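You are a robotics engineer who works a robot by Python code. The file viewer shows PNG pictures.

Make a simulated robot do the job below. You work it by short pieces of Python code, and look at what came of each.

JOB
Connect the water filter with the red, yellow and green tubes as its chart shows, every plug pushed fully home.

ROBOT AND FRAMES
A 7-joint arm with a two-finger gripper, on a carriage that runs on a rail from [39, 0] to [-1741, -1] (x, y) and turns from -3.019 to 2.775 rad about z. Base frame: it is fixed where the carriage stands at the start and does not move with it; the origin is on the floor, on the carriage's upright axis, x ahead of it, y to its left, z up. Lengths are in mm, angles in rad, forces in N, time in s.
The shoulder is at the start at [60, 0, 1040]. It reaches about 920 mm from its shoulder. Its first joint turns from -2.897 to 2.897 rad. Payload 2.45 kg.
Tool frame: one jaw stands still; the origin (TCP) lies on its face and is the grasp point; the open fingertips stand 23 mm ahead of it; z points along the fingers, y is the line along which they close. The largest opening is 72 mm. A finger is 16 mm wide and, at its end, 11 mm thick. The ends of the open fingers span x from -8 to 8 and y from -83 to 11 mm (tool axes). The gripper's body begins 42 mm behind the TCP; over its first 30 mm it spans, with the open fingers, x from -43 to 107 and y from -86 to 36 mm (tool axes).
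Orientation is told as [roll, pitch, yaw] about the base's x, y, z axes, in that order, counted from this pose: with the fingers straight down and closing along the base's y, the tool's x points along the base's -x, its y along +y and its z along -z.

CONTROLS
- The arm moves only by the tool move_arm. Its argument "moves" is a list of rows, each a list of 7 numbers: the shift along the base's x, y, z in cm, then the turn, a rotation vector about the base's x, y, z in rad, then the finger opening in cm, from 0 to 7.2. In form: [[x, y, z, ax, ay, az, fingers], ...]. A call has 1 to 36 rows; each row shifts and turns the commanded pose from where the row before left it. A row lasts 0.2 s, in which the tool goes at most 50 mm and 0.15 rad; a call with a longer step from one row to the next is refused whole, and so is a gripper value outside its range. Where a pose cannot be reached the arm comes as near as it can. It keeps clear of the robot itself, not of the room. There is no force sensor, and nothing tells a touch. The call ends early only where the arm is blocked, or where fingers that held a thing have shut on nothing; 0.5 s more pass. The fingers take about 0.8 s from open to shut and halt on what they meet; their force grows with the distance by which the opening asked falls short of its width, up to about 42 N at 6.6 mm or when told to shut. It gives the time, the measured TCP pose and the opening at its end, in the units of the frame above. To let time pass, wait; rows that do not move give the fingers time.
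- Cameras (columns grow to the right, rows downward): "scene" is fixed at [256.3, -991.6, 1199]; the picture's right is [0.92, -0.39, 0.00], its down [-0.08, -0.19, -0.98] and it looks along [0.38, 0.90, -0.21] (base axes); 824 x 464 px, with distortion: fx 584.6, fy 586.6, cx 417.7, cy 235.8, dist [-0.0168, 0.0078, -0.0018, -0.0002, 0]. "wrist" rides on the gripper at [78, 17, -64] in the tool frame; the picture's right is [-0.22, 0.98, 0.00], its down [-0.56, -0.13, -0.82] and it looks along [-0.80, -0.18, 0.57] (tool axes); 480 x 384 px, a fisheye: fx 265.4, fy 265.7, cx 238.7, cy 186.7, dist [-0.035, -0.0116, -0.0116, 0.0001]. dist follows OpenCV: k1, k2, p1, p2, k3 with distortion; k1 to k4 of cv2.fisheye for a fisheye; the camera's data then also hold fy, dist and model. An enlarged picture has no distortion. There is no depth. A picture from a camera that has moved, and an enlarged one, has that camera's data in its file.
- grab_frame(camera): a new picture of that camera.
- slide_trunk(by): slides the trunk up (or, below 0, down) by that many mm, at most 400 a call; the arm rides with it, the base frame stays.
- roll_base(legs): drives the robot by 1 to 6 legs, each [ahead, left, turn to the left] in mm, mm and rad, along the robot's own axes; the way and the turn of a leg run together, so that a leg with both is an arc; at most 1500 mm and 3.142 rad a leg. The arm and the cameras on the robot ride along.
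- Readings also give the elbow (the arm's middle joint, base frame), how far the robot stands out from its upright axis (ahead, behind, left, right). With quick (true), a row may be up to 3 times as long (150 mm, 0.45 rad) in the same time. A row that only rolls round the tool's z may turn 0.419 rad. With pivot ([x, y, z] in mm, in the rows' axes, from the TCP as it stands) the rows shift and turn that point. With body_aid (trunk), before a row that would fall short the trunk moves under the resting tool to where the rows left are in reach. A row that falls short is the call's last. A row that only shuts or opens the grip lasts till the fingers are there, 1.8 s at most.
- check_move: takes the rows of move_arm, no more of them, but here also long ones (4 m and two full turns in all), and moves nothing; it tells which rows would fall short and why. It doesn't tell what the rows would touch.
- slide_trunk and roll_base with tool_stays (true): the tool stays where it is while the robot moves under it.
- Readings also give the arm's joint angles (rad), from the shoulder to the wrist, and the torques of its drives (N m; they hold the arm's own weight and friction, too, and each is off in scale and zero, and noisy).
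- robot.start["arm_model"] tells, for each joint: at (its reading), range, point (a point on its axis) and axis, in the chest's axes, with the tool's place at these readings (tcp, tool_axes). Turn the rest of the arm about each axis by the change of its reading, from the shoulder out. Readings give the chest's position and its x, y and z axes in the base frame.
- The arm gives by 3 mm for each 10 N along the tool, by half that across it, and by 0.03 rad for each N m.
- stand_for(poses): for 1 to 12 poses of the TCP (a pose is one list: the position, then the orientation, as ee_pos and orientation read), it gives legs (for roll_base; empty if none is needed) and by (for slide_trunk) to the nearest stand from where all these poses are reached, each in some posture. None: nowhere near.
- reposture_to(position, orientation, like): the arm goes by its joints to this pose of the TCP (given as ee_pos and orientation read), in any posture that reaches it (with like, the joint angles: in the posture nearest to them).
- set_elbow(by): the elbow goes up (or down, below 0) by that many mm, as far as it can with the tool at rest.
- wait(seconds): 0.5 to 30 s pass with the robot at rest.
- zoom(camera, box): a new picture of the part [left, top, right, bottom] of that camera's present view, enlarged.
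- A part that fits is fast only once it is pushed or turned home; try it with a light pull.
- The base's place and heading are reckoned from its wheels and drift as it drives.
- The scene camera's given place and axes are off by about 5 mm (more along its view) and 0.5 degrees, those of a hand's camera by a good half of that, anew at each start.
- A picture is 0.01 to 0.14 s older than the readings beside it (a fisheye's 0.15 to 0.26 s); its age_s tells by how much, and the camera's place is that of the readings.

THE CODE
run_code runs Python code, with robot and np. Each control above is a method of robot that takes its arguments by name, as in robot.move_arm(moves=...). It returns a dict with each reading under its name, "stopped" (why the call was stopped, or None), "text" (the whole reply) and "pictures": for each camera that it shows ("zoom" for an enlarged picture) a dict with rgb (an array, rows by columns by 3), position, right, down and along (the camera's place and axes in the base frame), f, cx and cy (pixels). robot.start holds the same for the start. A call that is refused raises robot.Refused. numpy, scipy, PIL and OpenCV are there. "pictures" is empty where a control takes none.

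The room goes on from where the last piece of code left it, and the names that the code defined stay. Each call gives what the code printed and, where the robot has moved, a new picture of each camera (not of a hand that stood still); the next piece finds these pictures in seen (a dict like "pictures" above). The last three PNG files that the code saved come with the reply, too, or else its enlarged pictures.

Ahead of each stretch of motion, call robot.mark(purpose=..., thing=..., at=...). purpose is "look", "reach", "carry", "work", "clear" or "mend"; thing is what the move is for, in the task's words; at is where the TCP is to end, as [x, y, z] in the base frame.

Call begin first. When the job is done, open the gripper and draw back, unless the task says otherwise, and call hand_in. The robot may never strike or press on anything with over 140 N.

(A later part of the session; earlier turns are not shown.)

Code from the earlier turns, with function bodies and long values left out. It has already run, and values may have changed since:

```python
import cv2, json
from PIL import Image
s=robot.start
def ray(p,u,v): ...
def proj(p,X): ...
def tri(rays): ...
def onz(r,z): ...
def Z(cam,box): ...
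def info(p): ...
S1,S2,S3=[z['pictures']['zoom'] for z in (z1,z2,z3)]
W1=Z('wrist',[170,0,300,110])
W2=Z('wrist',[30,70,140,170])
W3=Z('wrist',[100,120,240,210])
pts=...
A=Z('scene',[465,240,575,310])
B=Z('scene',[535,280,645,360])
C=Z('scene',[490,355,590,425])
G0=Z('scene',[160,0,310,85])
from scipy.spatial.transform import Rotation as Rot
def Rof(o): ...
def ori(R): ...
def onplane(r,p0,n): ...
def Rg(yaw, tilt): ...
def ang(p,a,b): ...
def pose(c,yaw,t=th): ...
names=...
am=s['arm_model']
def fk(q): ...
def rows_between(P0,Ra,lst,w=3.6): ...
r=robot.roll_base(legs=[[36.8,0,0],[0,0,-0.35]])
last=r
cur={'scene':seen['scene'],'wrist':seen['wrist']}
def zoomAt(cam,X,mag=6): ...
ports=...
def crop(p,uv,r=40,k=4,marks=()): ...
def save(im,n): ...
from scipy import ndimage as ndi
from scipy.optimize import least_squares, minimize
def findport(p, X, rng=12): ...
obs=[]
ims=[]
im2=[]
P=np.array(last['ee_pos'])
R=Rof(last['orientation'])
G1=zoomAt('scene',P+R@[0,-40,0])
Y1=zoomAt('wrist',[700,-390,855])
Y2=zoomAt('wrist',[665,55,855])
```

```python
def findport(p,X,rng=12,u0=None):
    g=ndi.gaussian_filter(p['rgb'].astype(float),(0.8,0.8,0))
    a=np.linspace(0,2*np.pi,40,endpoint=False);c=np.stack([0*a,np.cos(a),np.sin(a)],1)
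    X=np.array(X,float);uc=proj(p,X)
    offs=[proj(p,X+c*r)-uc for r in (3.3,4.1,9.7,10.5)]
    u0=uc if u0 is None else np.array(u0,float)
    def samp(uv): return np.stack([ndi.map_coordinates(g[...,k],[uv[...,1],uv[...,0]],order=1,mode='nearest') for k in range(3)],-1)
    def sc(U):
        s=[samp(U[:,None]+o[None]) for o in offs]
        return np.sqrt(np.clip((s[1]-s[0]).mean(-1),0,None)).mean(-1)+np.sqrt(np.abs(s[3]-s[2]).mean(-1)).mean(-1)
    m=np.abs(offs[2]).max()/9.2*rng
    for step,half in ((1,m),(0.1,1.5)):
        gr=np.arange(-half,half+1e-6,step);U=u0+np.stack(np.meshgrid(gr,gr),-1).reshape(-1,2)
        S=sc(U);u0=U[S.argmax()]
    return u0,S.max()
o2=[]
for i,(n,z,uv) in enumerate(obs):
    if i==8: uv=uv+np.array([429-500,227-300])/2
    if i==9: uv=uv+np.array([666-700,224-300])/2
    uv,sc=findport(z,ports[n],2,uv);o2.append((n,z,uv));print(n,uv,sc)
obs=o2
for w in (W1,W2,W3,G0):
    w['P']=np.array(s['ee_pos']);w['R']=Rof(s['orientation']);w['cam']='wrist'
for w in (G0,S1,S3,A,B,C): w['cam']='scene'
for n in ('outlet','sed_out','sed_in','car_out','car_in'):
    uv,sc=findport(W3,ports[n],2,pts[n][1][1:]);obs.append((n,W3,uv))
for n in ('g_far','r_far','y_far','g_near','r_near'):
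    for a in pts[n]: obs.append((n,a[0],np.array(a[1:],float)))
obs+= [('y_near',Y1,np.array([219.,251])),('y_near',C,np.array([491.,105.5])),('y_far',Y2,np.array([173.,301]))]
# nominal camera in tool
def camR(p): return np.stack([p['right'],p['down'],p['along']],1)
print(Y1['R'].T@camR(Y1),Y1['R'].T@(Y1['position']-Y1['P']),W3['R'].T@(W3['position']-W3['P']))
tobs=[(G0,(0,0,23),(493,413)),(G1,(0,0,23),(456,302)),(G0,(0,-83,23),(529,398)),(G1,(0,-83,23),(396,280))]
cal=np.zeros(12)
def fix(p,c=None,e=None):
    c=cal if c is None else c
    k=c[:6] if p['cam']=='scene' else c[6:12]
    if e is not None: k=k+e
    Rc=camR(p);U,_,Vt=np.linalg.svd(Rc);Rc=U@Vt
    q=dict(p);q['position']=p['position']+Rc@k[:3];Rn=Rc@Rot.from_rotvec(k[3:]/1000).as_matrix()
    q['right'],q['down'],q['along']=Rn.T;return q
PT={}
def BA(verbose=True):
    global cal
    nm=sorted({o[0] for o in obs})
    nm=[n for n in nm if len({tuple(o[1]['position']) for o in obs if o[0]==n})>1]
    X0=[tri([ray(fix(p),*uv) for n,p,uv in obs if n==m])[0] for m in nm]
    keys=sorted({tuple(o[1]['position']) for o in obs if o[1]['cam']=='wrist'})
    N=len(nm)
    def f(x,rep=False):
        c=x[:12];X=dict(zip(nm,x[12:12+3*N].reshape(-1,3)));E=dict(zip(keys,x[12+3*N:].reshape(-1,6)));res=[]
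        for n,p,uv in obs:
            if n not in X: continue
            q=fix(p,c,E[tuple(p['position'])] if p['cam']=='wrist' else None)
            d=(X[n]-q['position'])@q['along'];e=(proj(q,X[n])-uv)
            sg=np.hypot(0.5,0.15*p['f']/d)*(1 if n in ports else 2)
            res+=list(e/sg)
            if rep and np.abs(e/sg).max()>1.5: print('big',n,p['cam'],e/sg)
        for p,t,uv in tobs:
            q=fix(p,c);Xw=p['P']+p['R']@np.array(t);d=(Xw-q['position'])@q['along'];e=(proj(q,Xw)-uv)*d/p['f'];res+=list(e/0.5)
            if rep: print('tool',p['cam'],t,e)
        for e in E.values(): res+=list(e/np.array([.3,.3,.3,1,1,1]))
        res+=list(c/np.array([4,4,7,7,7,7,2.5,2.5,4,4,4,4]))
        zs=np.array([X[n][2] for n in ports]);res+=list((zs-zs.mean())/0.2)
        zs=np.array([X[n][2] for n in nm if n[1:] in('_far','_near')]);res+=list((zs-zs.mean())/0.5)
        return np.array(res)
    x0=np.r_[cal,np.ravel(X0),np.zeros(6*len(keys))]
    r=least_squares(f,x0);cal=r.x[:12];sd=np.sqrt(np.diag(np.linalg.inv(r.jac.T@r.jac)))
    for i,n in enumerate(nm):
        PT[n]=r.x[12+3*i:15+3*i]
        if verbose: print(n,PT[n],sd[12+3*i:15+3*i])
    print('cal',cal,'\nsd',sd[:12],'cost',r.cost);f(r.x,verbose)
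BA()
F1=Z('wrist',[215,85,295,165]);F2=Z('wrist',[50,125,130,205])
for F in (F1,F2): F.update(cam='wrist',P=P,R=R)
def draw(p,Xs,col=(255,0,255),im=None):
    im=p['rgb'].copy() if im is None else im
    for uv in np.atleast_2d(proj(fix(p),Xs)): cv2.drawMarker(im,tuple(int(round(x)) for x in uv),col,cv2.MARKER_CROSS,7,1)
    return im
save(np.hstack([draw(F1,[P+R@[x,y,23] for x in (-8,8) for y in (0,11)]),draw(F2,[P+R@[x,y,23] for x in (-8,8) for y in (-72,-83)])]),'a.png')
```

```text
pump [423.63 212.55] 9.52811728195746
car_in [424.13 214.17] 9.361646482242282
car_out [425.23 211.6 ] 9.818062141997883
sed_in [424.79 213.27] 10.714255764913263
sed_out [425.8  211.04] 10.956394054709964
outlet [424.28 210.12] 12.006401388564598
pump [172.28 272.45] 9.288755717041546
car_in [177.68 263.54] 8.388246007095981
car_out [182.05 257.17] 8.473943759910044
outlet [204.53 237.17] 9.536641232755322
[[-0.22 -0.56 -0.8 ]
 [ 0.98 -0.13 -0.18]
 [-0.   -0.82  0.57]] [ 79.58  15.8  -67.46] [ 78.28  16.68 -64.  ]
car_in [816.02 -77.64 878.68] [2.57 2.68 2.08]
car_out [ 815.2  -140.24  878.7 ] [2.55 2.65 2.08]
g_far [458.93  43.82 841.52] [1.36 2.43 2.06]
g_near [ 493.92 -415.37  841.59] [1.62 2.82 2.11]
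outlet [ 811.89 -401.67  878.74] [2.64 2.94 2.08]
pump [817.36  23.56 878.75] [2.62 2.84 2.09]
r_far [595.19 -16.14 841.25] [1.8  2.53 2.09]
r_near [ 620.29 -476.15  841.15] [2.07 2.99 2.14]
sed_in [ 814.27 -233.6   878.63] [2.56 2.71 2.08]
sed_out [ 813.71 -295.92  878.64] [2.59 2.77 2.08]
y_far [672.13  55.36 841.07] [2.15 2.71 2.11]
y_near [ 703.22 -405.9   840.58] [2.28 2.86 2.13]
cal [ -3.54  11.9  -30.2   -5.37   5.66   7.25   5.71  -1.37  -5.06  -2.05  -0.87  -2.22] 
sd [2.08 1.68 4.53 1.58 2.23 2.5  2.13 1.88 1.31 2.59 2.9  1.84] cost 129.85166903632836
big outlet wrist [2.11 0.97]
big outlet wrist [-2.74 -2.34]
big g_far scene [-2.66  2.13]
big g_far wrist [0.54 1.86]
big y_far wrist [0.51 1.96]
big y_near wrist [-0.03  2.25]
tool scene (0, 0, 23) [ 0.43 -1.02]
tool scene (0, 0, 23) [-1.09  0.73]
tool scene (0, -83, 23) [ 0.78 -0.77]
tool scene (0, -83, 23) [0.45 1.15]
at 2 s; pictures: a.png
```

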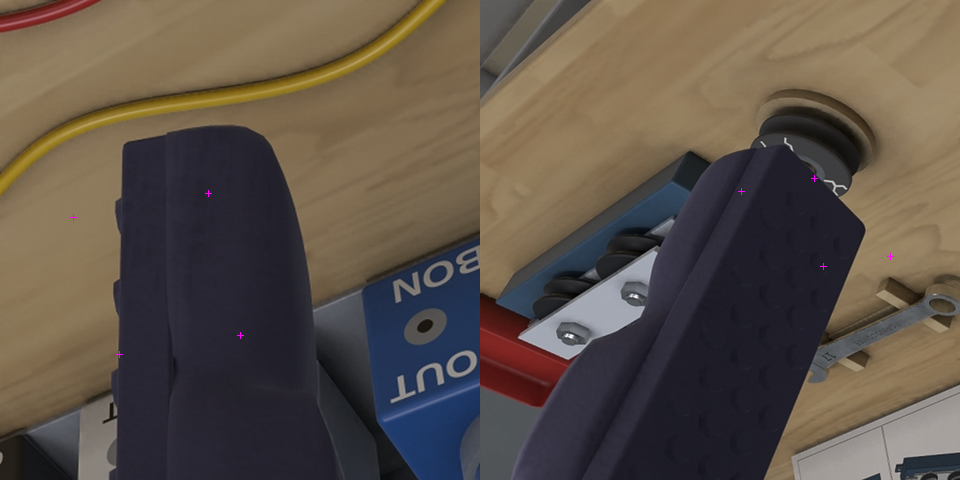

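```python
np.set_printoptions(precision=4)
g=robot.grab_frame(camera='wrist');print(g.keys(),g['text']);info(g['pictures']['wrist'])
info(seen['wrist']);info(F1);print(last['pictures'].keys())
if 'wrist' in last['pictures']: info(last['pictures']['wrist'])
r=robot.wait(seconds=0.5);print(r['text'])
g=robot.grab_frame(camera='wrist');info(g['pictures']['wrist'])
def fkw(r):
    p,Rr,_=fk(r['joint angles']);Ax=np.array(r['chest axes']).T
    return np.array(r['chest position'])+Ax@p,ori(Ax@Rr)
print(fkw(s),fkw(last),fkw(r))
np.set_printoptions(precision=2)
```

```text
dict_keys(['stopped', 'text', 'taken', 'pictures']) taken
(384, 480, 3) {'position': array([ 365.1,  -11.9, 1341.3]), 'right': array([0.5408, 0.8412, 0.0027]), 'down': array([ 0.4816, -0.3122,  0.8189]), 'along': array([ 0.6896, -0.4416, -0.5739]), 'f': 265.4, 'cx': 238.7, 'cy': 186.7, 'fy': 265.7, 'dist': array([-0.035 , -0.0116, -0.0116,  0.0001]), 'model': 'fisheye', 'age_s': 0.201}
(384, 480, 3) {'position': array([ 365.1,  -11.9, 1341.3]), 'right': array([0.5408, 0.8412, 0.0027]), 'down': array([ 0.4816, -0.3122,  0.8189]), 'along': array([ 0.6896, -0.4416, -0.5739]), 'f': 265.4, 'cx': 238.7, 'cy': 186.7, 'fy': 265.7, 'dist': array([-0.035 , -0.0116, -0.0116,  0.0001]), 'model': 'fisheye', 'age_s': 0.201}
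(480, 480, 3) {'position': array([ 365.1,  -11.9, 1341.3]), 'right': array([0.5408, 0.8412, 0.0027]), 'down': array([ 0.4816, -0.3122,  0.8189]), 'along': array([ 0.6896, -0.4416, -0.5739]), 'f': 1450.3, 'cx': 142.6, 'cy': 598.7, 'age_s': 0.201, 'cam': 'wrist', 'P': array([ 434.4,  -54.2, 1273.9]), 'R': array([[-0.9383,  0.3457,  0.0013],
       [ 0.3457,  0.9383,  0.0006],
       [-0.001 ,  0.001 , -1.    ]])}
dict_keys([])
time_s: 2.3
ee_pos: [435.2, -52.5, 1275.8]
orientation: [-0.001, -0.001, -0.353]
width: 72.0
joint angles: [-0.173, -0.052, 0.079, 1.712, -0.552, 1.787, -0.305]
joint torques: [-0.63, -8.78, 0.49, -8.17, -0.2, 0.11, 0.11]
elbow: [110.4, -18.9, 1449.2]
trunk travel left (down, up): [-523.0, 67.0]
robot x, y, heading: [34.3, 1.8, -0.355]
stands out: [447.0, 1907.0, 218.0, 800.0]
chest position: [37.0, -0.1, 1041.4]
chest axes: [[0.9388, -0.3445, 0.0], [0.3445, 0.9388, -0.0001], [0.0, 0.0001, 1.0]]
(384, 480, 3) {'position': array([ 366.2,  -10.6, 1340.7]), 'right': array([0.5404, 0.8415, 0.0014]), 'down': array([ 0.4825, -0.3112,  0.8187]), 'along': array([ 0.6893, -0.4417, -0.5742]), 'f': 265.4, 'cx': 238.7, 'cy': 186.7, 'fy': 265.7, 'dist': array([-0.035 , -0.0116, -0.0116,  0.0001]), 'model': 'fisheye', 'age_s': 0.177}
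(array([ 392.8097,   86.6106, 1276.3724]), array([ 0.0003, -0.0001,  0.0001])) (array([ 435.4859,  -54.1932, 1276.2755]), array([ 0.0025,  0.0007, -0.3541])) (array([ 435.285 ,  -53.2256, 1276.3636]), array([ 0.0002, -0.0001, -0.3516]))
at 2 s; pictures: scene, wrist
```

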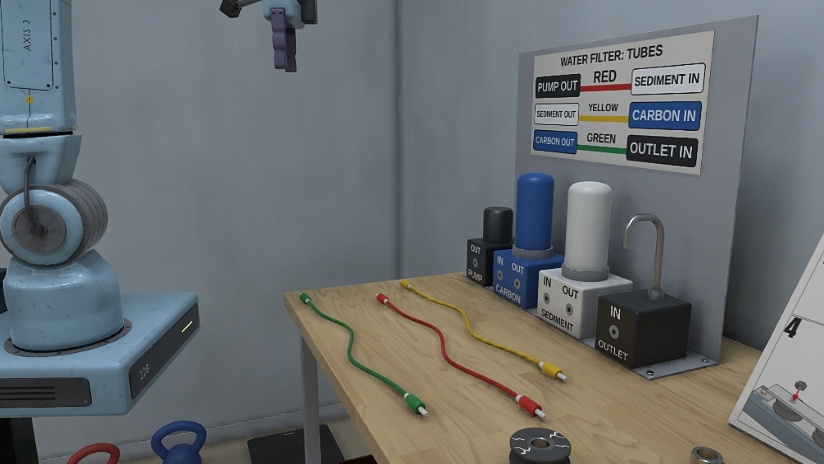

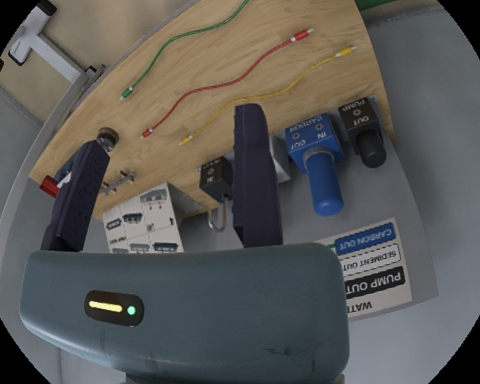

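```python
last=r;cur={'scene':seen['scene'],'wrist':seen['wrist']}
P=np.array(last['ee_pos']);R=Rof(last['orientation'])
bad=tuple(Y1['position']);obs=[o for o in obs if tuple(o[1]['position'])!=bad]
cal=np.zeros(12);im2=[]
for n in ('pump','car_in','car_out','outlet'):
    z=zoomAt('wrist',ports[n]);uv,sc=findport(z,ports[n],20);obs.append((n,z,uv));im2.append(crop(z,uv,50,2,[uv]));print(n,uv,sc)
save(np.hstack(im2),'a.png')
G1=zoomAt('scene',P+R@[0,-40,0]);save(G1['rgb'],'b.png')
Y1=zoomAt('wrist',[680,-410,855]);Y2=zoomAt('wrist',[640,30,855]);save(np.hstack([Y1['rgb'],Y2['rgb']]),'c.png')
```

```text
pump [208.71 256.79] 10.232931005908927
car_in [223.09 249.61] 8.95552752410659
car_out [229.18 245.3 ] 8.981114722349318
outlet [251.86 234.48] 9.9993344484214
at 2 s; pictures: a.png, b.png, c.png
```

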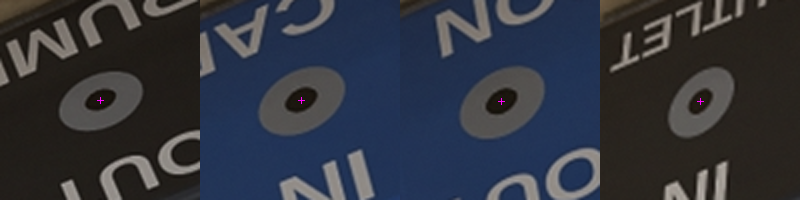

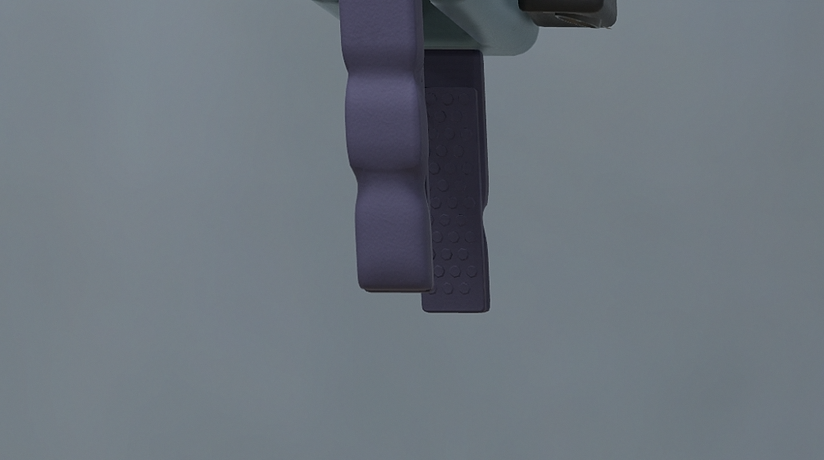

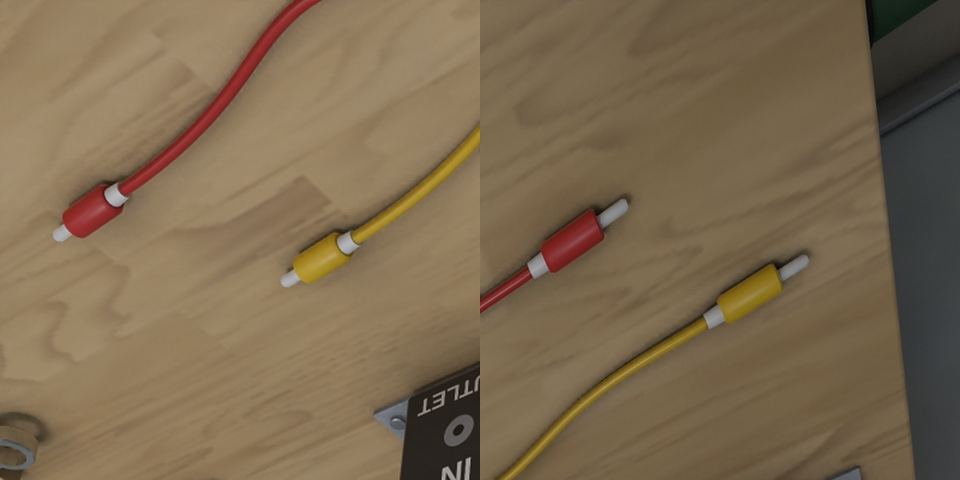

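```python
Rtc=Rof(s['orientation']).T@camR(W3);U,_,Vt=np.linalg.svd(Rtc);Rtc=U@Vt;ttc=np.array([78.,17,-64])
def toolpose(p):
    U,_,Vt=np.linalg.svd(camR(p));Rr=U@Vt@Rtc.T;p['R']=Rr;p['P']=p['position']-Rr@ttc;return p
_za=zoomAt
def zoomAt(cam,X,mag=6):
    z=_za(cam,X,mag)
    return toolpose(z) if cam=='wrist' else z
toolpose(F1);toolpose(F2)
obs+= [('y_near',Y1,np.array([321.5,259])),('y_far',Y2,np.array([270.,292])),('r_near',Y1,np.array([92.5,210.5])),('r_far',Y2,np.array([93.,240]))]
tobs=[(G0,(0,0,23),(493,413)),(G1,(0,0,23),(455,311)),(G0,(0,-83,23),(529,398)),(G1,(0,-83,23),(395,289)),
(F1,(8,0,23),(123,141)),(F2,(8,-72,23),(305,143)),(F2,(-8,-72,23),(387,228))]
def BA(verbose=True):
    global cal,EE
    nm=sorted({o[0] for o in obs})
    nm=[n for n in nm if len({tuple(o[1]['position']) for o in obs if o[0]==n})>1]
    X0=[tri([ray(fix(p),*uv) for n,p,uv in obs if n==m])[0] for m in nm]
    keys=sorted({tuple(o[1]['position']) for o in obs if o[1]['cam']=='wrist'})
    N=len(nm)
    def f(x,rep=False):
        c=x[:12];X=dict(zip(nm,x[12:12+3*N].reshape(-1,3)));E=dict(zip(keys,x[12+3*N:].reshape(-1,6)));res=[]
        for n,p,uv in obs:
            if n not in X: continue
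            q=fix(p,c,E[tuple(p['position'])] if p['cam']=='wrist' else None)
            d=(X[n]-q['position'])@q['along'];e=(proj(q,X[n])-uv)
            sg=np.hypot(0.5,0.15*p['f']/d)*(1 if n in ports else 2)
            res+=list(e/sg)
            if rep and np.abs(e/sg).max()>1.5: print('big',n,p['cam'],e/sg)
        for p,t,uv in tobs:
            q=fix(p,c);Xw=p['P']+p['R']@np.array(t);d=(Xw-q['position'])@q['along'];e=(proj(q,Xw)-uv)*d/p['f'];res+=list(e/(0.5 if p['cam']=='wrist' else 1.2))
            if rep: print('tool',p['cam'],t,e)
        for e in E.values():
            res+=list(e/np.array([1,1,1,1.5,1.5,1.5]))
            if rep: print('pose err',e)
        res+=list(c/np.array([4,4,7,7,7,7,2.5,2.5,4,4,4,4]))
        zs=np.array([X[n][2] for n in ports]);res+=list((zs-zs.mean())/0.2)
        zs=np.array([X[n][2] for n in nm if n[1:] in('_far','_near')]);res+=list((zs-zs.mean())/0.5)
        return np.array(res)
    x0=np.r_[cal,np.ravel(X0),np.zeros(6*len(keys))]
    r=least_squares(f,x0,max_nfev=6);cal=r.x[:12];sd=np.sqrt(np.diag(np.linalg.inv(r.jac.T@r.jac)))
    EE=dict(zip(keys,r.x[12+3*N:].reshape(-1,6)))
    for i,n in enumerate(nm):
        PT[n]=r.x[12+3*i:15+3*i]
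        if verbose: print(n,PT[n],sd[12+3*i:15+3*i])
    print('cal',cal,'\nsd',sd[:12],'cost',r.cost);f(r.x,verbose)
BA()
z=PT['y_near'][2]
for p,a,b in [(Y1,(354,238),(286,281)),(C,(418,62),(582,159)),(Y2,(227,321),(327,259)),(Y1,(121,191),(58,236))]:
    a=onz(ray(fix(p),*a),z);b=onz(ray(fix(p),*b),z);print(a,b,np.arctan2(*(b-a)[1::-1]),np.linalg.norm(b-a))
```

```text
car_in [805.4  -72.46 895.09] [2.51 1.9  2.29]
car_out [ 805.57 -132.49  895.09] [2.5  1.97 2.28]
g_far [461.94  41.36 857.69] [1.25 1.48 2.3 ]
g_near [ 499.1  -400.77  857.6 ] [1.55 2.66 2.32]
outlet [ 806.21 -383.96  895.13] [2.58 2.76 2.29]
pump [805.18  24.65 895.11] [2.57 1.96 2.3 ]
r_far [593.21 -14.71 857.7 ] [1.65 1.56 2.32]
r_near [ 621.87 -457.81  857.42] [1.97 2.93 2.33]
sed_in [ 805.7  -222.65  895.1 ] [2.51 2.22 2.28]
sed_out [ 805.93 -282.69  895.12] [2.54 2.41 2.29]
y_far [665.78  53.85 857.65] [2.03 1.78 2.34]
y_near [ 701.99 -389.18  857.5 ] [2.19 2.7  2.36]
cal [ 0.02  0.63  4.58 -4.79 -3.78 -1.96  0.7   2.54  4.86 -3.54 -2.16 -2.41] 
sd [2.64 1.76 5.22 1.49 2.68 2.4  0.53 0.46 0.92 2.51 3.01 2.08] cost 5.991220760429013
tool scene (0, 0, 23) [ 0.01 -0.34]
tool scene (0, 0, 23) [0.06 0.12]
tool scene (0, -83, 23) [-0.21 -0.07]
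tool scene (0, -83, 23) [-0.1   0.05]
tool wrist (8, 0, 23) [-0.31 -0.1 ]
tool wrist (8, -72, 23) [-0.18 -0.15]
tool wrist (-8, -72, 23) [0.52 0.31]
pose err [ 0.12 -0.04 -0.52 -0.47 -0.17 -0.27]
pose err [-0.13  0.16  0.27  0.09 -0.36  0.09]
[ 700.28 -366.58  857.5 ] [ 704.24 -413.78  857.5 ] -1.4870409559930393 47.37029390691114
[ 699.94 -366.08  857.5 ] [ 704.03 -416.55  857.5 ] -1.4900321540579355 50.63229020611928
[668.18  32.2  857.5 ] [664.57  81.43 857.5 ] 1.6439915966523697 49.36457173028774
[ 620.7  -436.57  857.5 ] [ 623.89 -483.49  857.5 ] -1.5028576520807955 47.03262123835337
at 2 s; pictures: none, as the robot has not moved
```

```python
from scipy.interpolate import PchipInterpolator
from scipy.spatial.transform import Slerp
Pc=np.array([435.2,-53.2,1276.0]);Rc=Rof([0,0,-0.3525]);Wc=72.
def plan(way,vmax=42,wmax=0.13,nmin=1,ease=True):
    # way: list of (pos,R,width); smooth path from the commanded pose
    Ps=np.array([Pc]+[w[0] for w in way],float);Rs=Rot.from_matrix([Rc]+[w[1] for w in way]);Ws=[Wc]+[w[2] for w in way]
    d=np.maximum(np.linalg.norm(np.diff(Ps,axis=0),axis=1)/vmax,(Rs[1:]*Rs[:-1].inv()).magnitude()/wmax);d=np.maximum(d,1e-3)
    t=np.r_[0,np.cumsum(d)];n=max(nmin,int(np.ceil(t[-1])))
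    while True:
        v=np.ones(n)
        if ease and n>=4: v[0]=0.5;v[-1]=0.35;v[-2]=0.75
        u=np.clip(np.r_[0,np.cumsum(v)]/v.sum()*t[-1],0,t[-1])
        p=PchipInterpolator(t,Ps)(u);rr=Slerp(t,Rs)(u);w=np.interp(u,t,Ws)
        dp=np.diff(p,axis=0);dr=(rr[1:]*rr[:-1].inv()).as_rotvec()
        if np.linalg.norm(dp,axis=1).max()<=min(49,vmax*1.25) and np.linalg.norm(dr,axis=1).max()<=0.148: break
        n+=1
    return [[float(x) for x in list(a/10)+list(b)+[c/10]] for a,b,c in zip(dp,dr,w[1:])]
def refresh():
    for c in ('scene','wrist'): cur[c]=robot.grab_frame(camera=c)['pictures'][c]
def run(rows,**kw):
    global Pc,Rc,Wc,last
    r=robot.move_arm(moves=rows,**kw);last=r
    for row in rows:
        Pc=Pc+np.array(row[:3])*10;Rc=Rot.from_rotvec(row[3:6]).as_matrix()@Rc;Wc=row[6]*10
    print('rows',len(rows),'t',r['time_s'],'stopped',r['stopped'],'cmd',Pc,'err',np.array(r['ee_pos'])-Pc,'rot err mrad',1000*Rot.from_matrix(Rof(r['orientation'])@Rc.T).as_rotvec(),'w',r['width'])
    print('  q',r['joint angles'],'tau',r['joint torques'],'elbow',r['elbow'],'chest',r['chest position'])
    refresh();return r
def go(way,**kw):
    rows=plan(way,**kw);c=robot.check_move(moves=rows)
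    if 'every row is in reach' not in c['text']: print(c['text']);raise RuntimeError('short')
    return run(rows)
def graspP(c,Rr,side=8,back=2,dz=19.2):
    ax=np.cross(Rr[:,1],[0,0,1.]);ax/=np.linalg.norm(ax)
    return np.array(c)-ax*back-Rr@np.array([0,-side,dz])
def L(p): return [round(float(x),1) for x in p]
th=np.radians(22)
Rp=Rg(-1.488,th);Pg=graspP(PT['y_near'],Rp,12);Ppre=Pg+[0,0,45]
print(Pg)
robot.mark(purpose='reach',thing='yellow tube, right plug',at=L(Pg))
mid=Pc+(Ppre-Pc)*np.array([.8,.8,.66])
go([(mid,Rg(-1.25,th*.8),36),(Ppre,Rp,36)])
```

```text
[ 713.18 -379.02  875.3 ]
rows 14 t 5.5 stopped None cmd [ 713.18 -379.02  920.3 ] err [ 0.02 -0.78  0.  ] rot err mrad [0.81 1.93 1.25] w 35.7
  q [-0.031, 1.087, -0.3, 0.974, -0.368, 1.061, 0.81] tau [-0.24, -27.28, -1.36, -7.5, -0.38, -0.18, 0.11] elbow [445.9, -151.1, 1196.7] chest [37.2, -0.3, 1041.4]
at 5 s; pictures: scene, wrist
```

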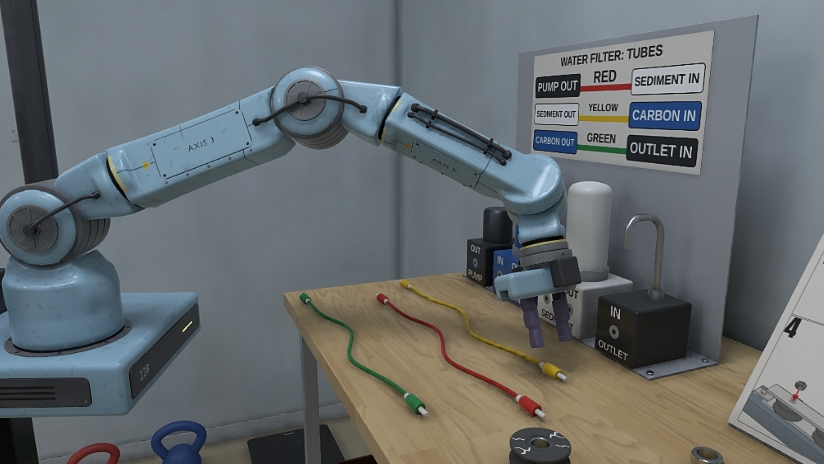

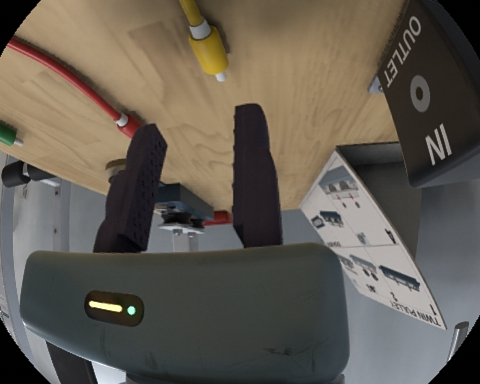

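```python
def plugpts(c,ax,n=24):
    ax=np.array(ax,float);ax/=np.linalg.norm(ax);u=np.cross([0,0,1.],ax);u/=np.linalg.norm(u);v=np.cross(ax,u)
    a=np.linspace(0,2*np.pi,n,endpoint=False);ci=np.outer(np.cos(a),u)+np.outer(np.sin(a),v)
    return [np.vstack([np.array(c)+ax*t+ci*r for t,r in part]) for part in DIM]
DIM=[[(-14,7),(-13,8),(13,8),(14,7)],[(14,3),(28,3),(29,2.2)],[(-22,4.5),(-14,4.5)]]
def drawplug(p,c,ax,im=None,col=(255,0,255),fx=True):
    im=p['rgb'].copy() if im is None else im
    for X in plugpts(c,ax):
        h=cv2.convexHull((proj(fix(p) if fx else p,X)*16).astype(np.int32));cv2.polylines(im,[h],True,col,1,cv2.LINE_AA,4)
    return im
def dirv(y,p=0): return np.array([np.cos(y)*np.cos(p),np.sin(y)*np.cos(p),np.sin(p)])
a1=zoomAt('wrist',PT['y_near'],5);a2=zoomAt('wrist',PT['outlet'],5);a3=zoomAt('scene',PT['y_near']+[0,0,25]);a3['P']=Pc.copy();a3['R']=Rc.copy()
uvo,sc=findport(fix(a2),PT['outlet'],5)
save(np.hstack([a1['rgb'],drawplug(a1,PT['y_near'],dirv(-1.488)),draw(a2,PT['outlet'])]),'a.png');print(uvo,sc,proj(fix(a2),PT['outlet']))
save(drawplug(a3,PT['y_near'],dirv(-1.488),draw(a3,[Pc+Rc@[x,y,23] for x in (-8,8) for y in (0,11,-36,-47)])),'b.png')
save(a3['rgb'],'c.png')
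```

```text
[147.85 255.48] 6.435900044412929 [170.12 273.66]
at 5 s; pictures: a.png, b.png, c.png
```

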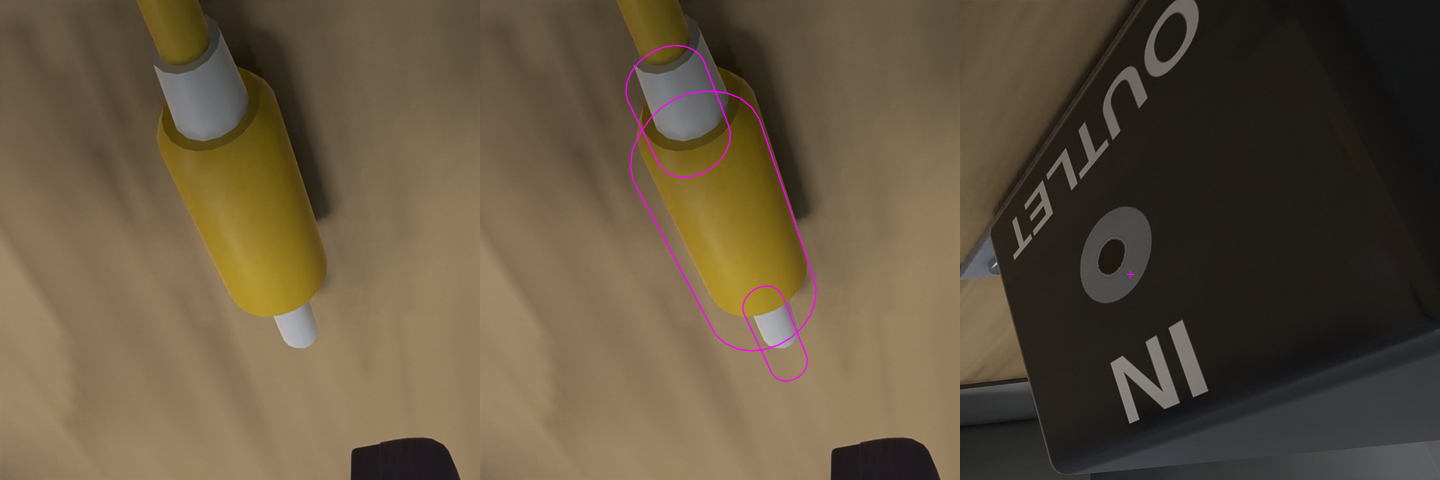

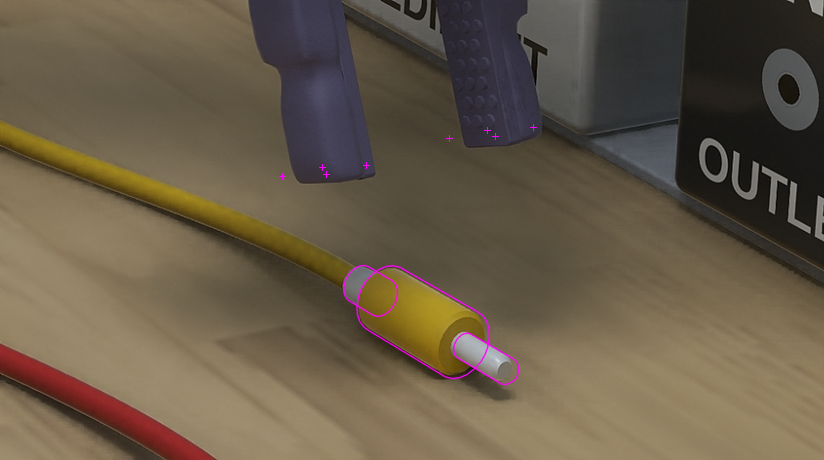

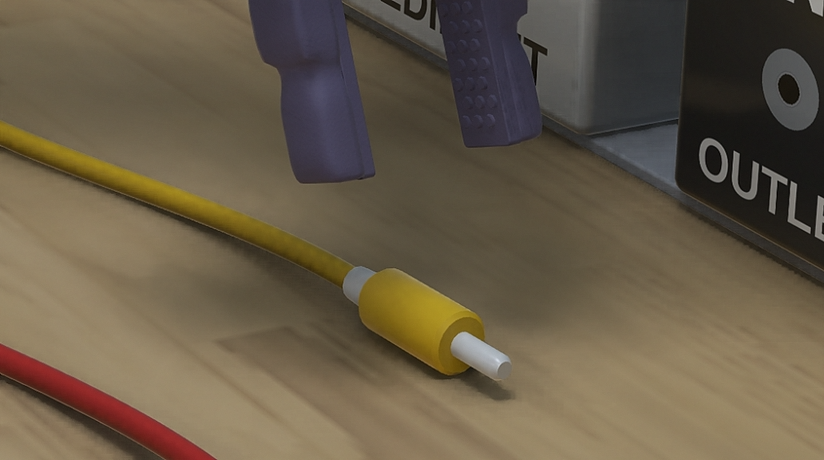

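```python
def sil(q,c,ax,parts=(0,1,2),step=5):
    # outline samples: (part, vertex a, vertex b, t), uv, normal
    U=[proj(q,X) for X in plugpts(c,ax,48)];H=[cv2.convexHull(u.astype(np.float32),returnPoints=False)[:,0] for u in U]
    front=(q['position']-c)@ax>0;order=[1,0,2] if front else [2,0,1];out=[]
    for k in parts:
        h=H[k];u=U[k];cen=u.mean(0);a=u[h];b=u[np.roll(h,-1)];l=np.linalg.norm(b-a,axis=1);cs=np.r_[0,np.cumsum(l)]
        for t in np.arange(0,cs[-1],step):
            i=np.searchsorted(cs,t,'right')-1;f=(t-cs[i])/l[i];p=a[i]+(b[i]-a[i])*f;n=np.array([b[i,1]-a[i,1],a[i,0]-b[i,0]])/l[i]
            if n@(p-cen)<0:n=-n
            if any(cv2.pointPolygonTest(U[j][H[j]].astype(np.float32),(float(p[0]),float(p[1])),True)>-2 for j in order[:order.index(k)]): continue
            out.append((k,h[i],h[(i+1)%len(h)],f,p,n))
    return out
def edges(q,S,rng,mask=None):
    if 'g' not in q: q['g']=ndi.gaussian_filter(q['rgb'].astype(float),(0.8,0.8,0))
    g=q['g'];H,W=g.shape[:2];ts=np.arange(-rng,rng+.01,0.25);out=[]
    for k,i,j,f,p,n in S:
        if not(3<p[0]<W-4 and 3<p[1]<H-4): continue
        if mask is not None and mask[int(p[1]),int(p[0])]: continue
        uv=p+ts[:,None]*n;v=np.stack([ndi.map_coordinates(g[...,c],[uv[:,1],uv[:,0]],order=1,mode='nearest') for c in range(3)],1)
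        d=v[6:]-v[:-6];ch=d-d.mean(1,keepdims=True);e=np.sqrt((d**2).sum(1)+3*(ch**2).sum(1));m=(e*(1-0.3*np.abs(ts[3:-3])/rng)).argmax()
        if e[m]<7: continue
        out.append((k,i,j,f,p+n*ts[m+3],n))
    return out
dims=np.array([13.5,7.5,3.0,14.5,4.5,8.5])
def setd(d):
    global DIM
    h,r,rp,lp,rc,lc=d;DIM=[[(-h,r-1.1),(-h+1.1,r),(h-1.1,r),(h,r-1.1)],[(h,rp),(h+lp-1,rp),(h+lp,rp-.8)],[(-h-lc,rc),(-h,rc)]]
setd(dims)
def fitplug(qs,c,yaw,pitch=0,free=False,rngs=(14,8,4,3),masks=None,prior=(20,20,20,.5,.5),shift=False,parts=(0,1,2)):
    nq=len(qs);x=np.r_[c,yaw,pitch,dims,np.zeros(2*nq)];x0=x.copy();masks=masks or [None]*nq
    sg=np.r_[prior,[1. if free else 1e-3]*6,[1e-3]*2,[50. if shift else 1e-3]*(2*nq-2)]
    def sh(q,x,i):
        if 'g' not in q: q['g']=ndi.gaussian_filter(q['rgb'].astype(float),(0.8,0.8,0))
        q=dict(q);q['cx']=q['cx']+x[11+2*i];q['cy']=q['cy']+x[12+2*i];return q
    for rng in rngs:
        setd(x[5:11]);E=[edges(sh(q,x,i),sil(sh(q,x,i),x[:3],dirv(*x[3:5]),parts),rng,m) for i,(q,m) in enumerate(zip(qs,masks))]
        def f(x):
            setd(x[5:11]);res=[];PP=plugpts(x[:3],dirv(*x[3:5]),48)
            for ii,(q,e) in enumerate(zip(qs,E)):
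                U=[proj(sh(q,x,ii),X) for X in PP]
                res+=[(U[k][i]*(1-t)+U[k][j]*t-p)@n for k,i,j,t,p,n in e]
            res=np.array(res);res=np.sign(res)*np.sqrt(np.log1p((res/(rng/4))**2))*(rng/4)
            return np.r_[res,(x-x0)/sg]
        r=least_squares(f,x,max_nfev=15,x_scale='jac');x=r.x
    setd(dims);print('fit',x[:3],'yaw,pitch',x[3:5].round(4).tolist(),'dims',x[5:11] if free else '','n',[len(e) for e in E],'med',np.median(np.abs(r.fun)).round(2),x[11:] if shift else '')
    return x
q1=fix(a1);c1=onz(ray(q1,246,199),855)
x=fitplug([q1],c1,-1.488,prior=(20,20,20,.5,.005))
obs+=[('y_near',a1,proj(q1,x[:3])),('outlet',a2,findport(fix(a2),PT['outlet'],1,(151.5,257))[0])];print(obs[-1][2])
tobs+=[(a3,(8,0,23),(464,148)),(a3,(-8,-36,23),(376,177))]
BA()
x=fitplug([fix(a1,e=EE[tuple(a1['position'])]),fix(a3)],PT['y_near'],-1.488,free=True)
setd(x[5:11]);save(np.hstack([drawplug(fix(a1,e=EE[tuple(a1['position'])]),x[:3],dirv(*x[3:5]),fx=False)[:460],drawplug(a3,x[:3],dirv(*x[3:5]))]),'a.png')
```

```text
fit [ 701.7  -390.16  852.04] yaw,pitch [-1.5042, -0.0046] dims  n [188] med 0.18 
[147.85 255.55]
car_in [805.03 -70.09 894.46] [1.09 1.19 0.77]
car_out [ 805.12 -130.2   894.47] [1.02 1.13 0.76]
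g_far [461.01  43.62 857.41] [0.91 1.22 0.79]
g_near [ 498.21 -398.58  857.39] [0.83 1.26 0.77]
outlet [ 805.4  -381.81  894.44] [0.97 1.05 0.74]
pump [804.98  27.28 894.45] [1.25 1.35 0.79]
r_far [592.44 -12.38 857.35] [0.95 1.13 0.8 ]
r_near [ 621.01 -455.54  857.04] [0.9  1.07 0.76]
sed_in [ 805.14 -220.41  894.46] [0.99 1.13 0.76]
sed_out [ 805.33 -280.46  894.48] [0.98 1.11 0.76]
y_far [665.2   56.47 857.24] [1.19 1.31 0.82]
y_near [ 701.88 -386.67  856.82] [0.83 1.   0.73]
cal [-1.3   0.07  6.6  -5.24 -3.66 -0.2   1.22  3.59  2.64 -0.85  0.01 -1.4 ] 
sd [2.25 1.21 1.48 1.27 2.54 1.44 0.45 0.4  0.83 1.89 2.18 2.05] cost 26.40341157037461
tool scene (0, 0, 23) [ 0.09 -0.3 ]
tool scene (0, 0, 23) [0.35 0.03]
tool scene (0, -83, 23) [-0.07 -0.06]
tool scene (0, -83, 23) [ 0.19 -0.02]
tool wrist (8, 0, 23) [-1.05 -0.14]
tool wrist (8, -72, 23) [ 0.33 -0.38]
tool wrist (-8, -72, 23) [ 0.83 -0.07]
tool scene (8, 0, 23) [-1.47 -2.  ]
tool scene (-8, -36, 23) [-0.24 -2.33]
pose err [ 0.4   0.   -0.2  -0.55 -0.18 -0.03]
pose err [-0.38 -0.28  0.9   0.4  -0.73 -0.48]
pose err [-0.25  3.19 -2.54 -0.51  0.23  0.15]
fit [ 702.21 -386.84  856.29] yaw,pitch [-1.4995, 0.0046] dims [13.92  7.56  2.96 13.77  4.31 10.01] n [189, 100] med 0.21
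at 5 s; pictures: a.png
```

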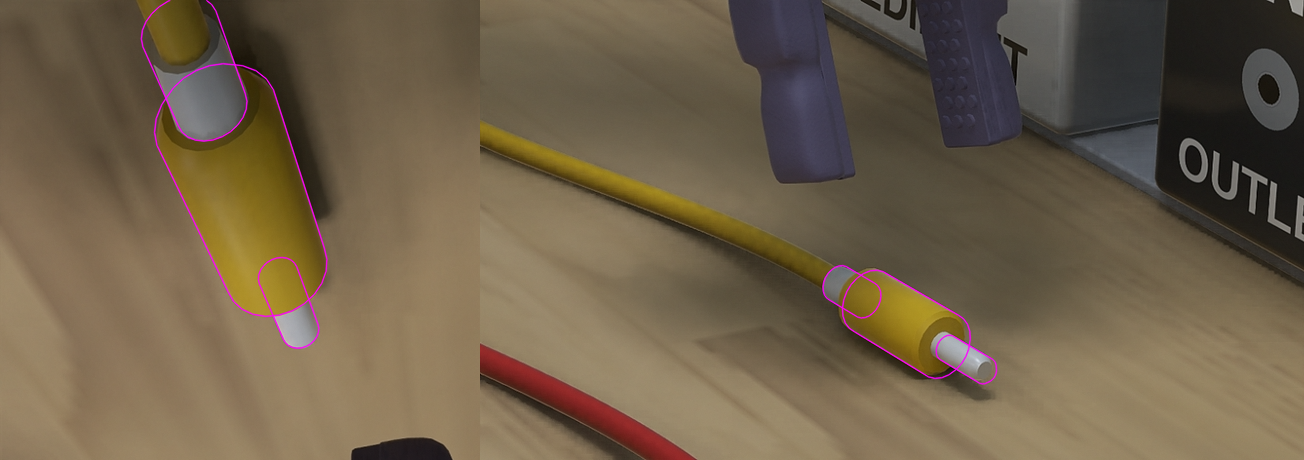

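```python
last=robot.wait(seconds=0.5);refresh();print(last['ee_pos'],last['orientation'])
bad=tuple(a1['position']);obs=[o for o in obs if tuple(o[1]['position'])!=bad]
def fitport(q,X,rngs=(12,6,3),u0=None,mask=None,rad=(3.7,10.1)):
    # edge fit of ring and hole; returns the centre pixel
    X=np.array(X,float);uc=proj(q,X);a=np.linspace(0,2*np.pi,60,endpoint=False);c=np.stack([0*a,np.cos(a),np.sin(a)],1)
    O=[proj(q,X+c*r)-uc for r in rad];N=[]
    for o in O:
        t=np.roll(o,-1,0)-np.roll(o,1,0);n=np.stack([t[:,1],-t[:,0]],1);n/=np.linalg.norm(n,axis=1)[:,None];N.append(n)
    x=np.r_[uc if u0 is None else u0,1,1]
    for rng in rngs:
        E=edges(q,[(k,i,0,0,x[:2]+O[k][i]*x[2+k],N[k][i]) for k in (0,1) for i in range(60)],rng,mask)
        f=lambda x:np.r_[[(x[:2]+O[k][i]*x[2+k]-p)@n for k,i,_,_,p,n in E],(x[2:]-1)/0.05]
        r=least_squares(f,x,loss='cauchy',f_scale=rng/4);x=r.x
    print('port',x,len(E),np.median(np.abs(r.fun)).round(2));return x[:2]
a1=zoomAt('wrist',PT['y_near'],5);a2=zoomAt('wrist',PT['outlet'],5)
dims=np.array([14,7.5,3.0,14,4.3,10]);setd(dims)
q1=fix(a1);x=fitplug([q1],PT['y_near'],-1.495,prior=(20,20,20,.5,.005),rngs=(25,14,8,4,3))
q2=fix(a2);uvo=fitport(q2,PT['outlet'],(6,3),findport(q2,PT['outlet'],5)[0])
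obs+=[('y_near',a1,proj(q1,x[:3])),('outlet',a2,uvo)]
BA()
q1=fix(a1,e=EE[tuple(a1['position'])])
x=fitplug([q1,fix(a3)],PT['y_near'],-1.495,free=True)
setd(x[5:11]);save(np.hstack([drawplug(q1,x[:3],dirv(*x[3:5]),fx=False),crop(a2,uvo,80,3,[uvo])]),'a.png')
```

```text
[713.3, -379.2, 919.9] [0.0, -0.383, -1.486]
fit [ 699.71 -386.79  858.71] yaw,pitch [-1.495, -0.0041] dims  n [185] med 0.37 
port [147.91 289.25   0.95   0.94] 120 0.36
car_in [802.9  -72.35 896.82] [1.08 1.18 0.76]
car_out [ 803.   -132.12  896.82] [1.01 1.13 0.76]
g_far [461.15  41.42 859.63] [0.91 1.21 0.79]
g_near [ 497.73 -399.19  859.6 ] [0.83 1.26 0.77]
outlet [ 803.23 -382.58  896.88] [0.96 1.05 0.74]
pump [802.78  24.34 896.85] [1.23 1.34 0.78]
r_far [591.77 -14.6  859.63] [0.95 1.13 0.79]
r_near [ 619.77 -455.96  859.38] [0.9  1.07 0.76]
sed_in [ 803.   -221.92  896.82] [0.98 1.13 0.76]
sed_out [ 803.15 -281.7   896.85] [0.98 1.11 0.76]
y_far [664.09  53.61 859.58] [1.18 1.3  0.81]
y_near [ 699.82 -387.38  859.28] [0.83 0.99 0.73]
cal [-1.89 -0.23  9.11 -4.47 -3.42 -1.29  1.03  2.79  4.42 -2.75 -3.12 -2.07] 
sd [2.24 1.21 1.47 1.28 2.54 1.44 0.45 0.4  0.82 1.89 2.18 2.05] cost 8.900358253133497
tool scene (0, 0, 23) [ 0.05 -0.18]
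tool scene (0, 0, 23) [0.48 0.15]
tool scene (0, -83, 23) [-0.08  0.02]
tool scene (0, -83, 23) [0.28 0.03]
tool wrist (8, 0, 23) [-0.54 -0.12]
tool wrist (8, -72, 23) [-0.09 -0.18]
tool wrist (-8, -72, 23) [0.58 0.24]
tool scene (8, 0, 23) [-0.6  -0.42]
tool scene (-8, -36, 23) [ 0.58 -0.78]
pose err [-0.1   0.01 -0.15 -0.46 -0.45 -0.1 ]
pose err [-0.26  0.    0.33  0.25 -0.64  0.07]
pose err [ 0.74  0.65 -0.71 -0.18  0.42 -0.13]
fit [ 699.87 -387.23  859.24] yaw,pitch [-1.4968, 0.0055] dims [13.76  7.5   2.96 13.51  4.27  8.88] n [188, 112] med 0.25
at 6 s; pictures: scene, wrist, a.png
```

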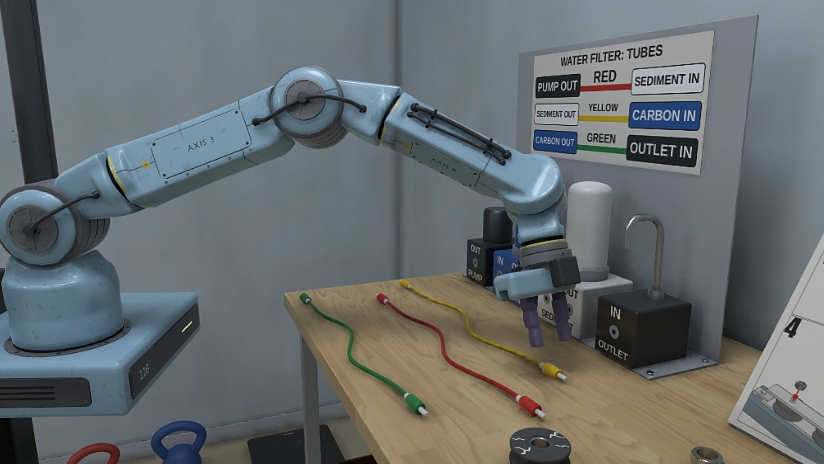

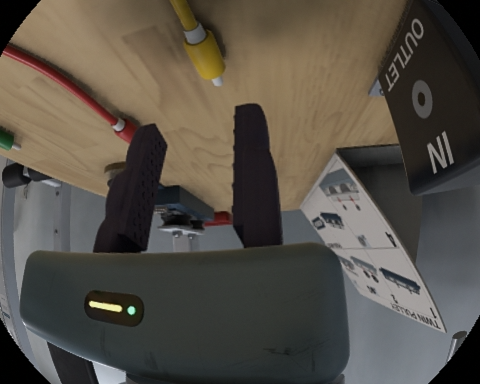

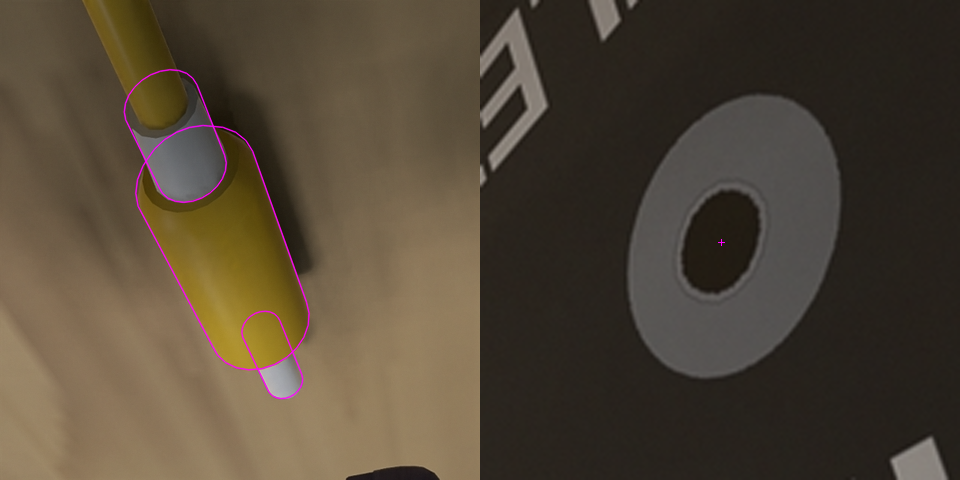

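```python
dims=np.array([13.85,7.5,2.98,13.7,4.3,9]);setd(dims)
def go(way,hold=0,close=False,**kw):
    rows=plan(way,**kw)
    if close: rows.append([0.]*7)
    rows+=[[0.]*6+[rows[-1][6]]]*hold
    c=robot.check_move(moves=rows)
    if 'every row is in reach' not in c['text']: print(c['text']);raise RuntimeError('short')
    return run(rows)
c=np.array([699.8,-387,858.9]);Rp=Rg(-1.496,th)
Pg=graspP(c,Rp,8.0,2,19.0)
robot.mark(purpose='reach',thing='yellow tube, right plug',at=L(Pg))
go([(graspP(c,Rp,11,2,19.0)+[0,0,9],Rp,32),(Pg,Rp,28)],vmax=14,close=True)
a1=zoomAt('wrist',c,3.5);a3=zoomAt('scene',c);a3['P']=Pc.copy();a3['R']=Rc.copy()
save(np.hstack([a1['rgb'][:460],a3['rgb']]),'a.png')
```

```text
rows 5 t 7.7 stopped None cmd [ 707.1  -377.31  876.52] err [-1.7   0.81 -0.72] rot err mrad [1.75 2.93 2.88] w 13.3
  q [-0.038, 1.126, -0.298, 1.035, -0.34, 0.949, 0.874] tau [-0.36, -27.45, -1.56, -7.37, -0.37, -0.08, -0.06] elbow [452.1, -150.2, 1182.8] chest [37.0, -0.2, 1041.4]
at 8 s; pictures: scene, wrist, a.png
```

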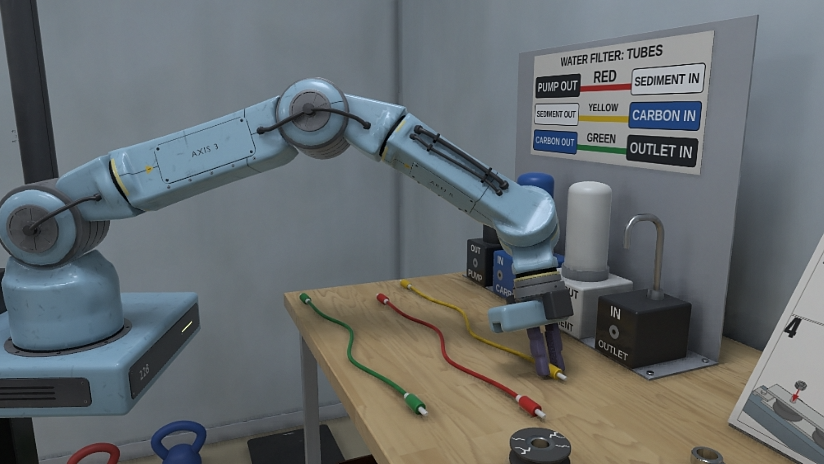

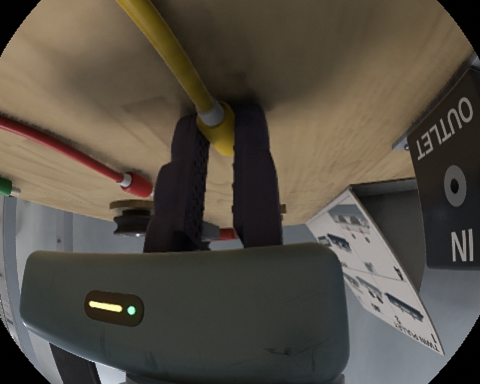

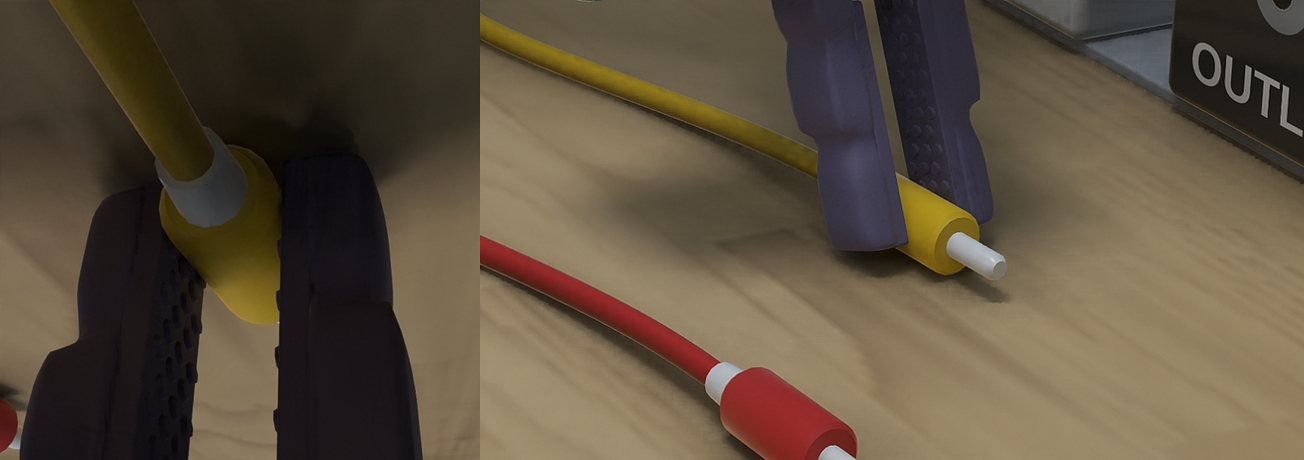

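```python
hold=Rc.T@(c-Pc);hold[1]=-6.8;print(hold)
TIP=dims[0]+dims[3]
def portP(n,gap,Rr): return PT[n]-np.array([gap+TIP,0,0])-Rr@hold
Ri=Rg(0,th);Pe=portP('sed_out',9,Ri)
robot.mark(purpose='carry',thing='yellow tube plug to SEDIMENT OUT',at=L(Pe))
def via(c,yaw,t=None,w=0):
    Rr=Rg(yaw,th if t is None else t);return (np.array(c,float)-Rr@hold,Rr,w)
go([via((702,-383,880),-1.35),via((730,-320,900),-0.55),(Pe,Ri,0)],hold=1)
def shots(n):
    global a1,a3,cp
    cp=Pc+Rc@hold
    a1=zoomAt('wrist',cp,3.5);a3=zoomAt('scene',(cp+PT[n])/2);a3['P']=Pc.copy();a3['R']=Rc.copy()
    save(np.hstack([a1['rgb'][:460],a3['rgb']]),'a.png')
shots('sed_out')
```

```text
[-1.85 -6.8  19.75]
rows 13 t 10.7 stopped None cmd [ 757.49 -274.9   914.47] err [-0.19 -1.4   0.23] rot err mrad [ 3.71 -0.03  2.5 ] w 13.3
  q [0.25, 1.018, 0.401, 1.185, -0.487, 0.74, -0.429] tau [-0.76, -25.87, 2.97, -7.54, -0.15, -0.4, 0.07] elbow [401.7, -215.2, 1223.4] chest [37.1, -0.2, 1041.4]
at 11 s; pictures: scene, wrist, a.png
```

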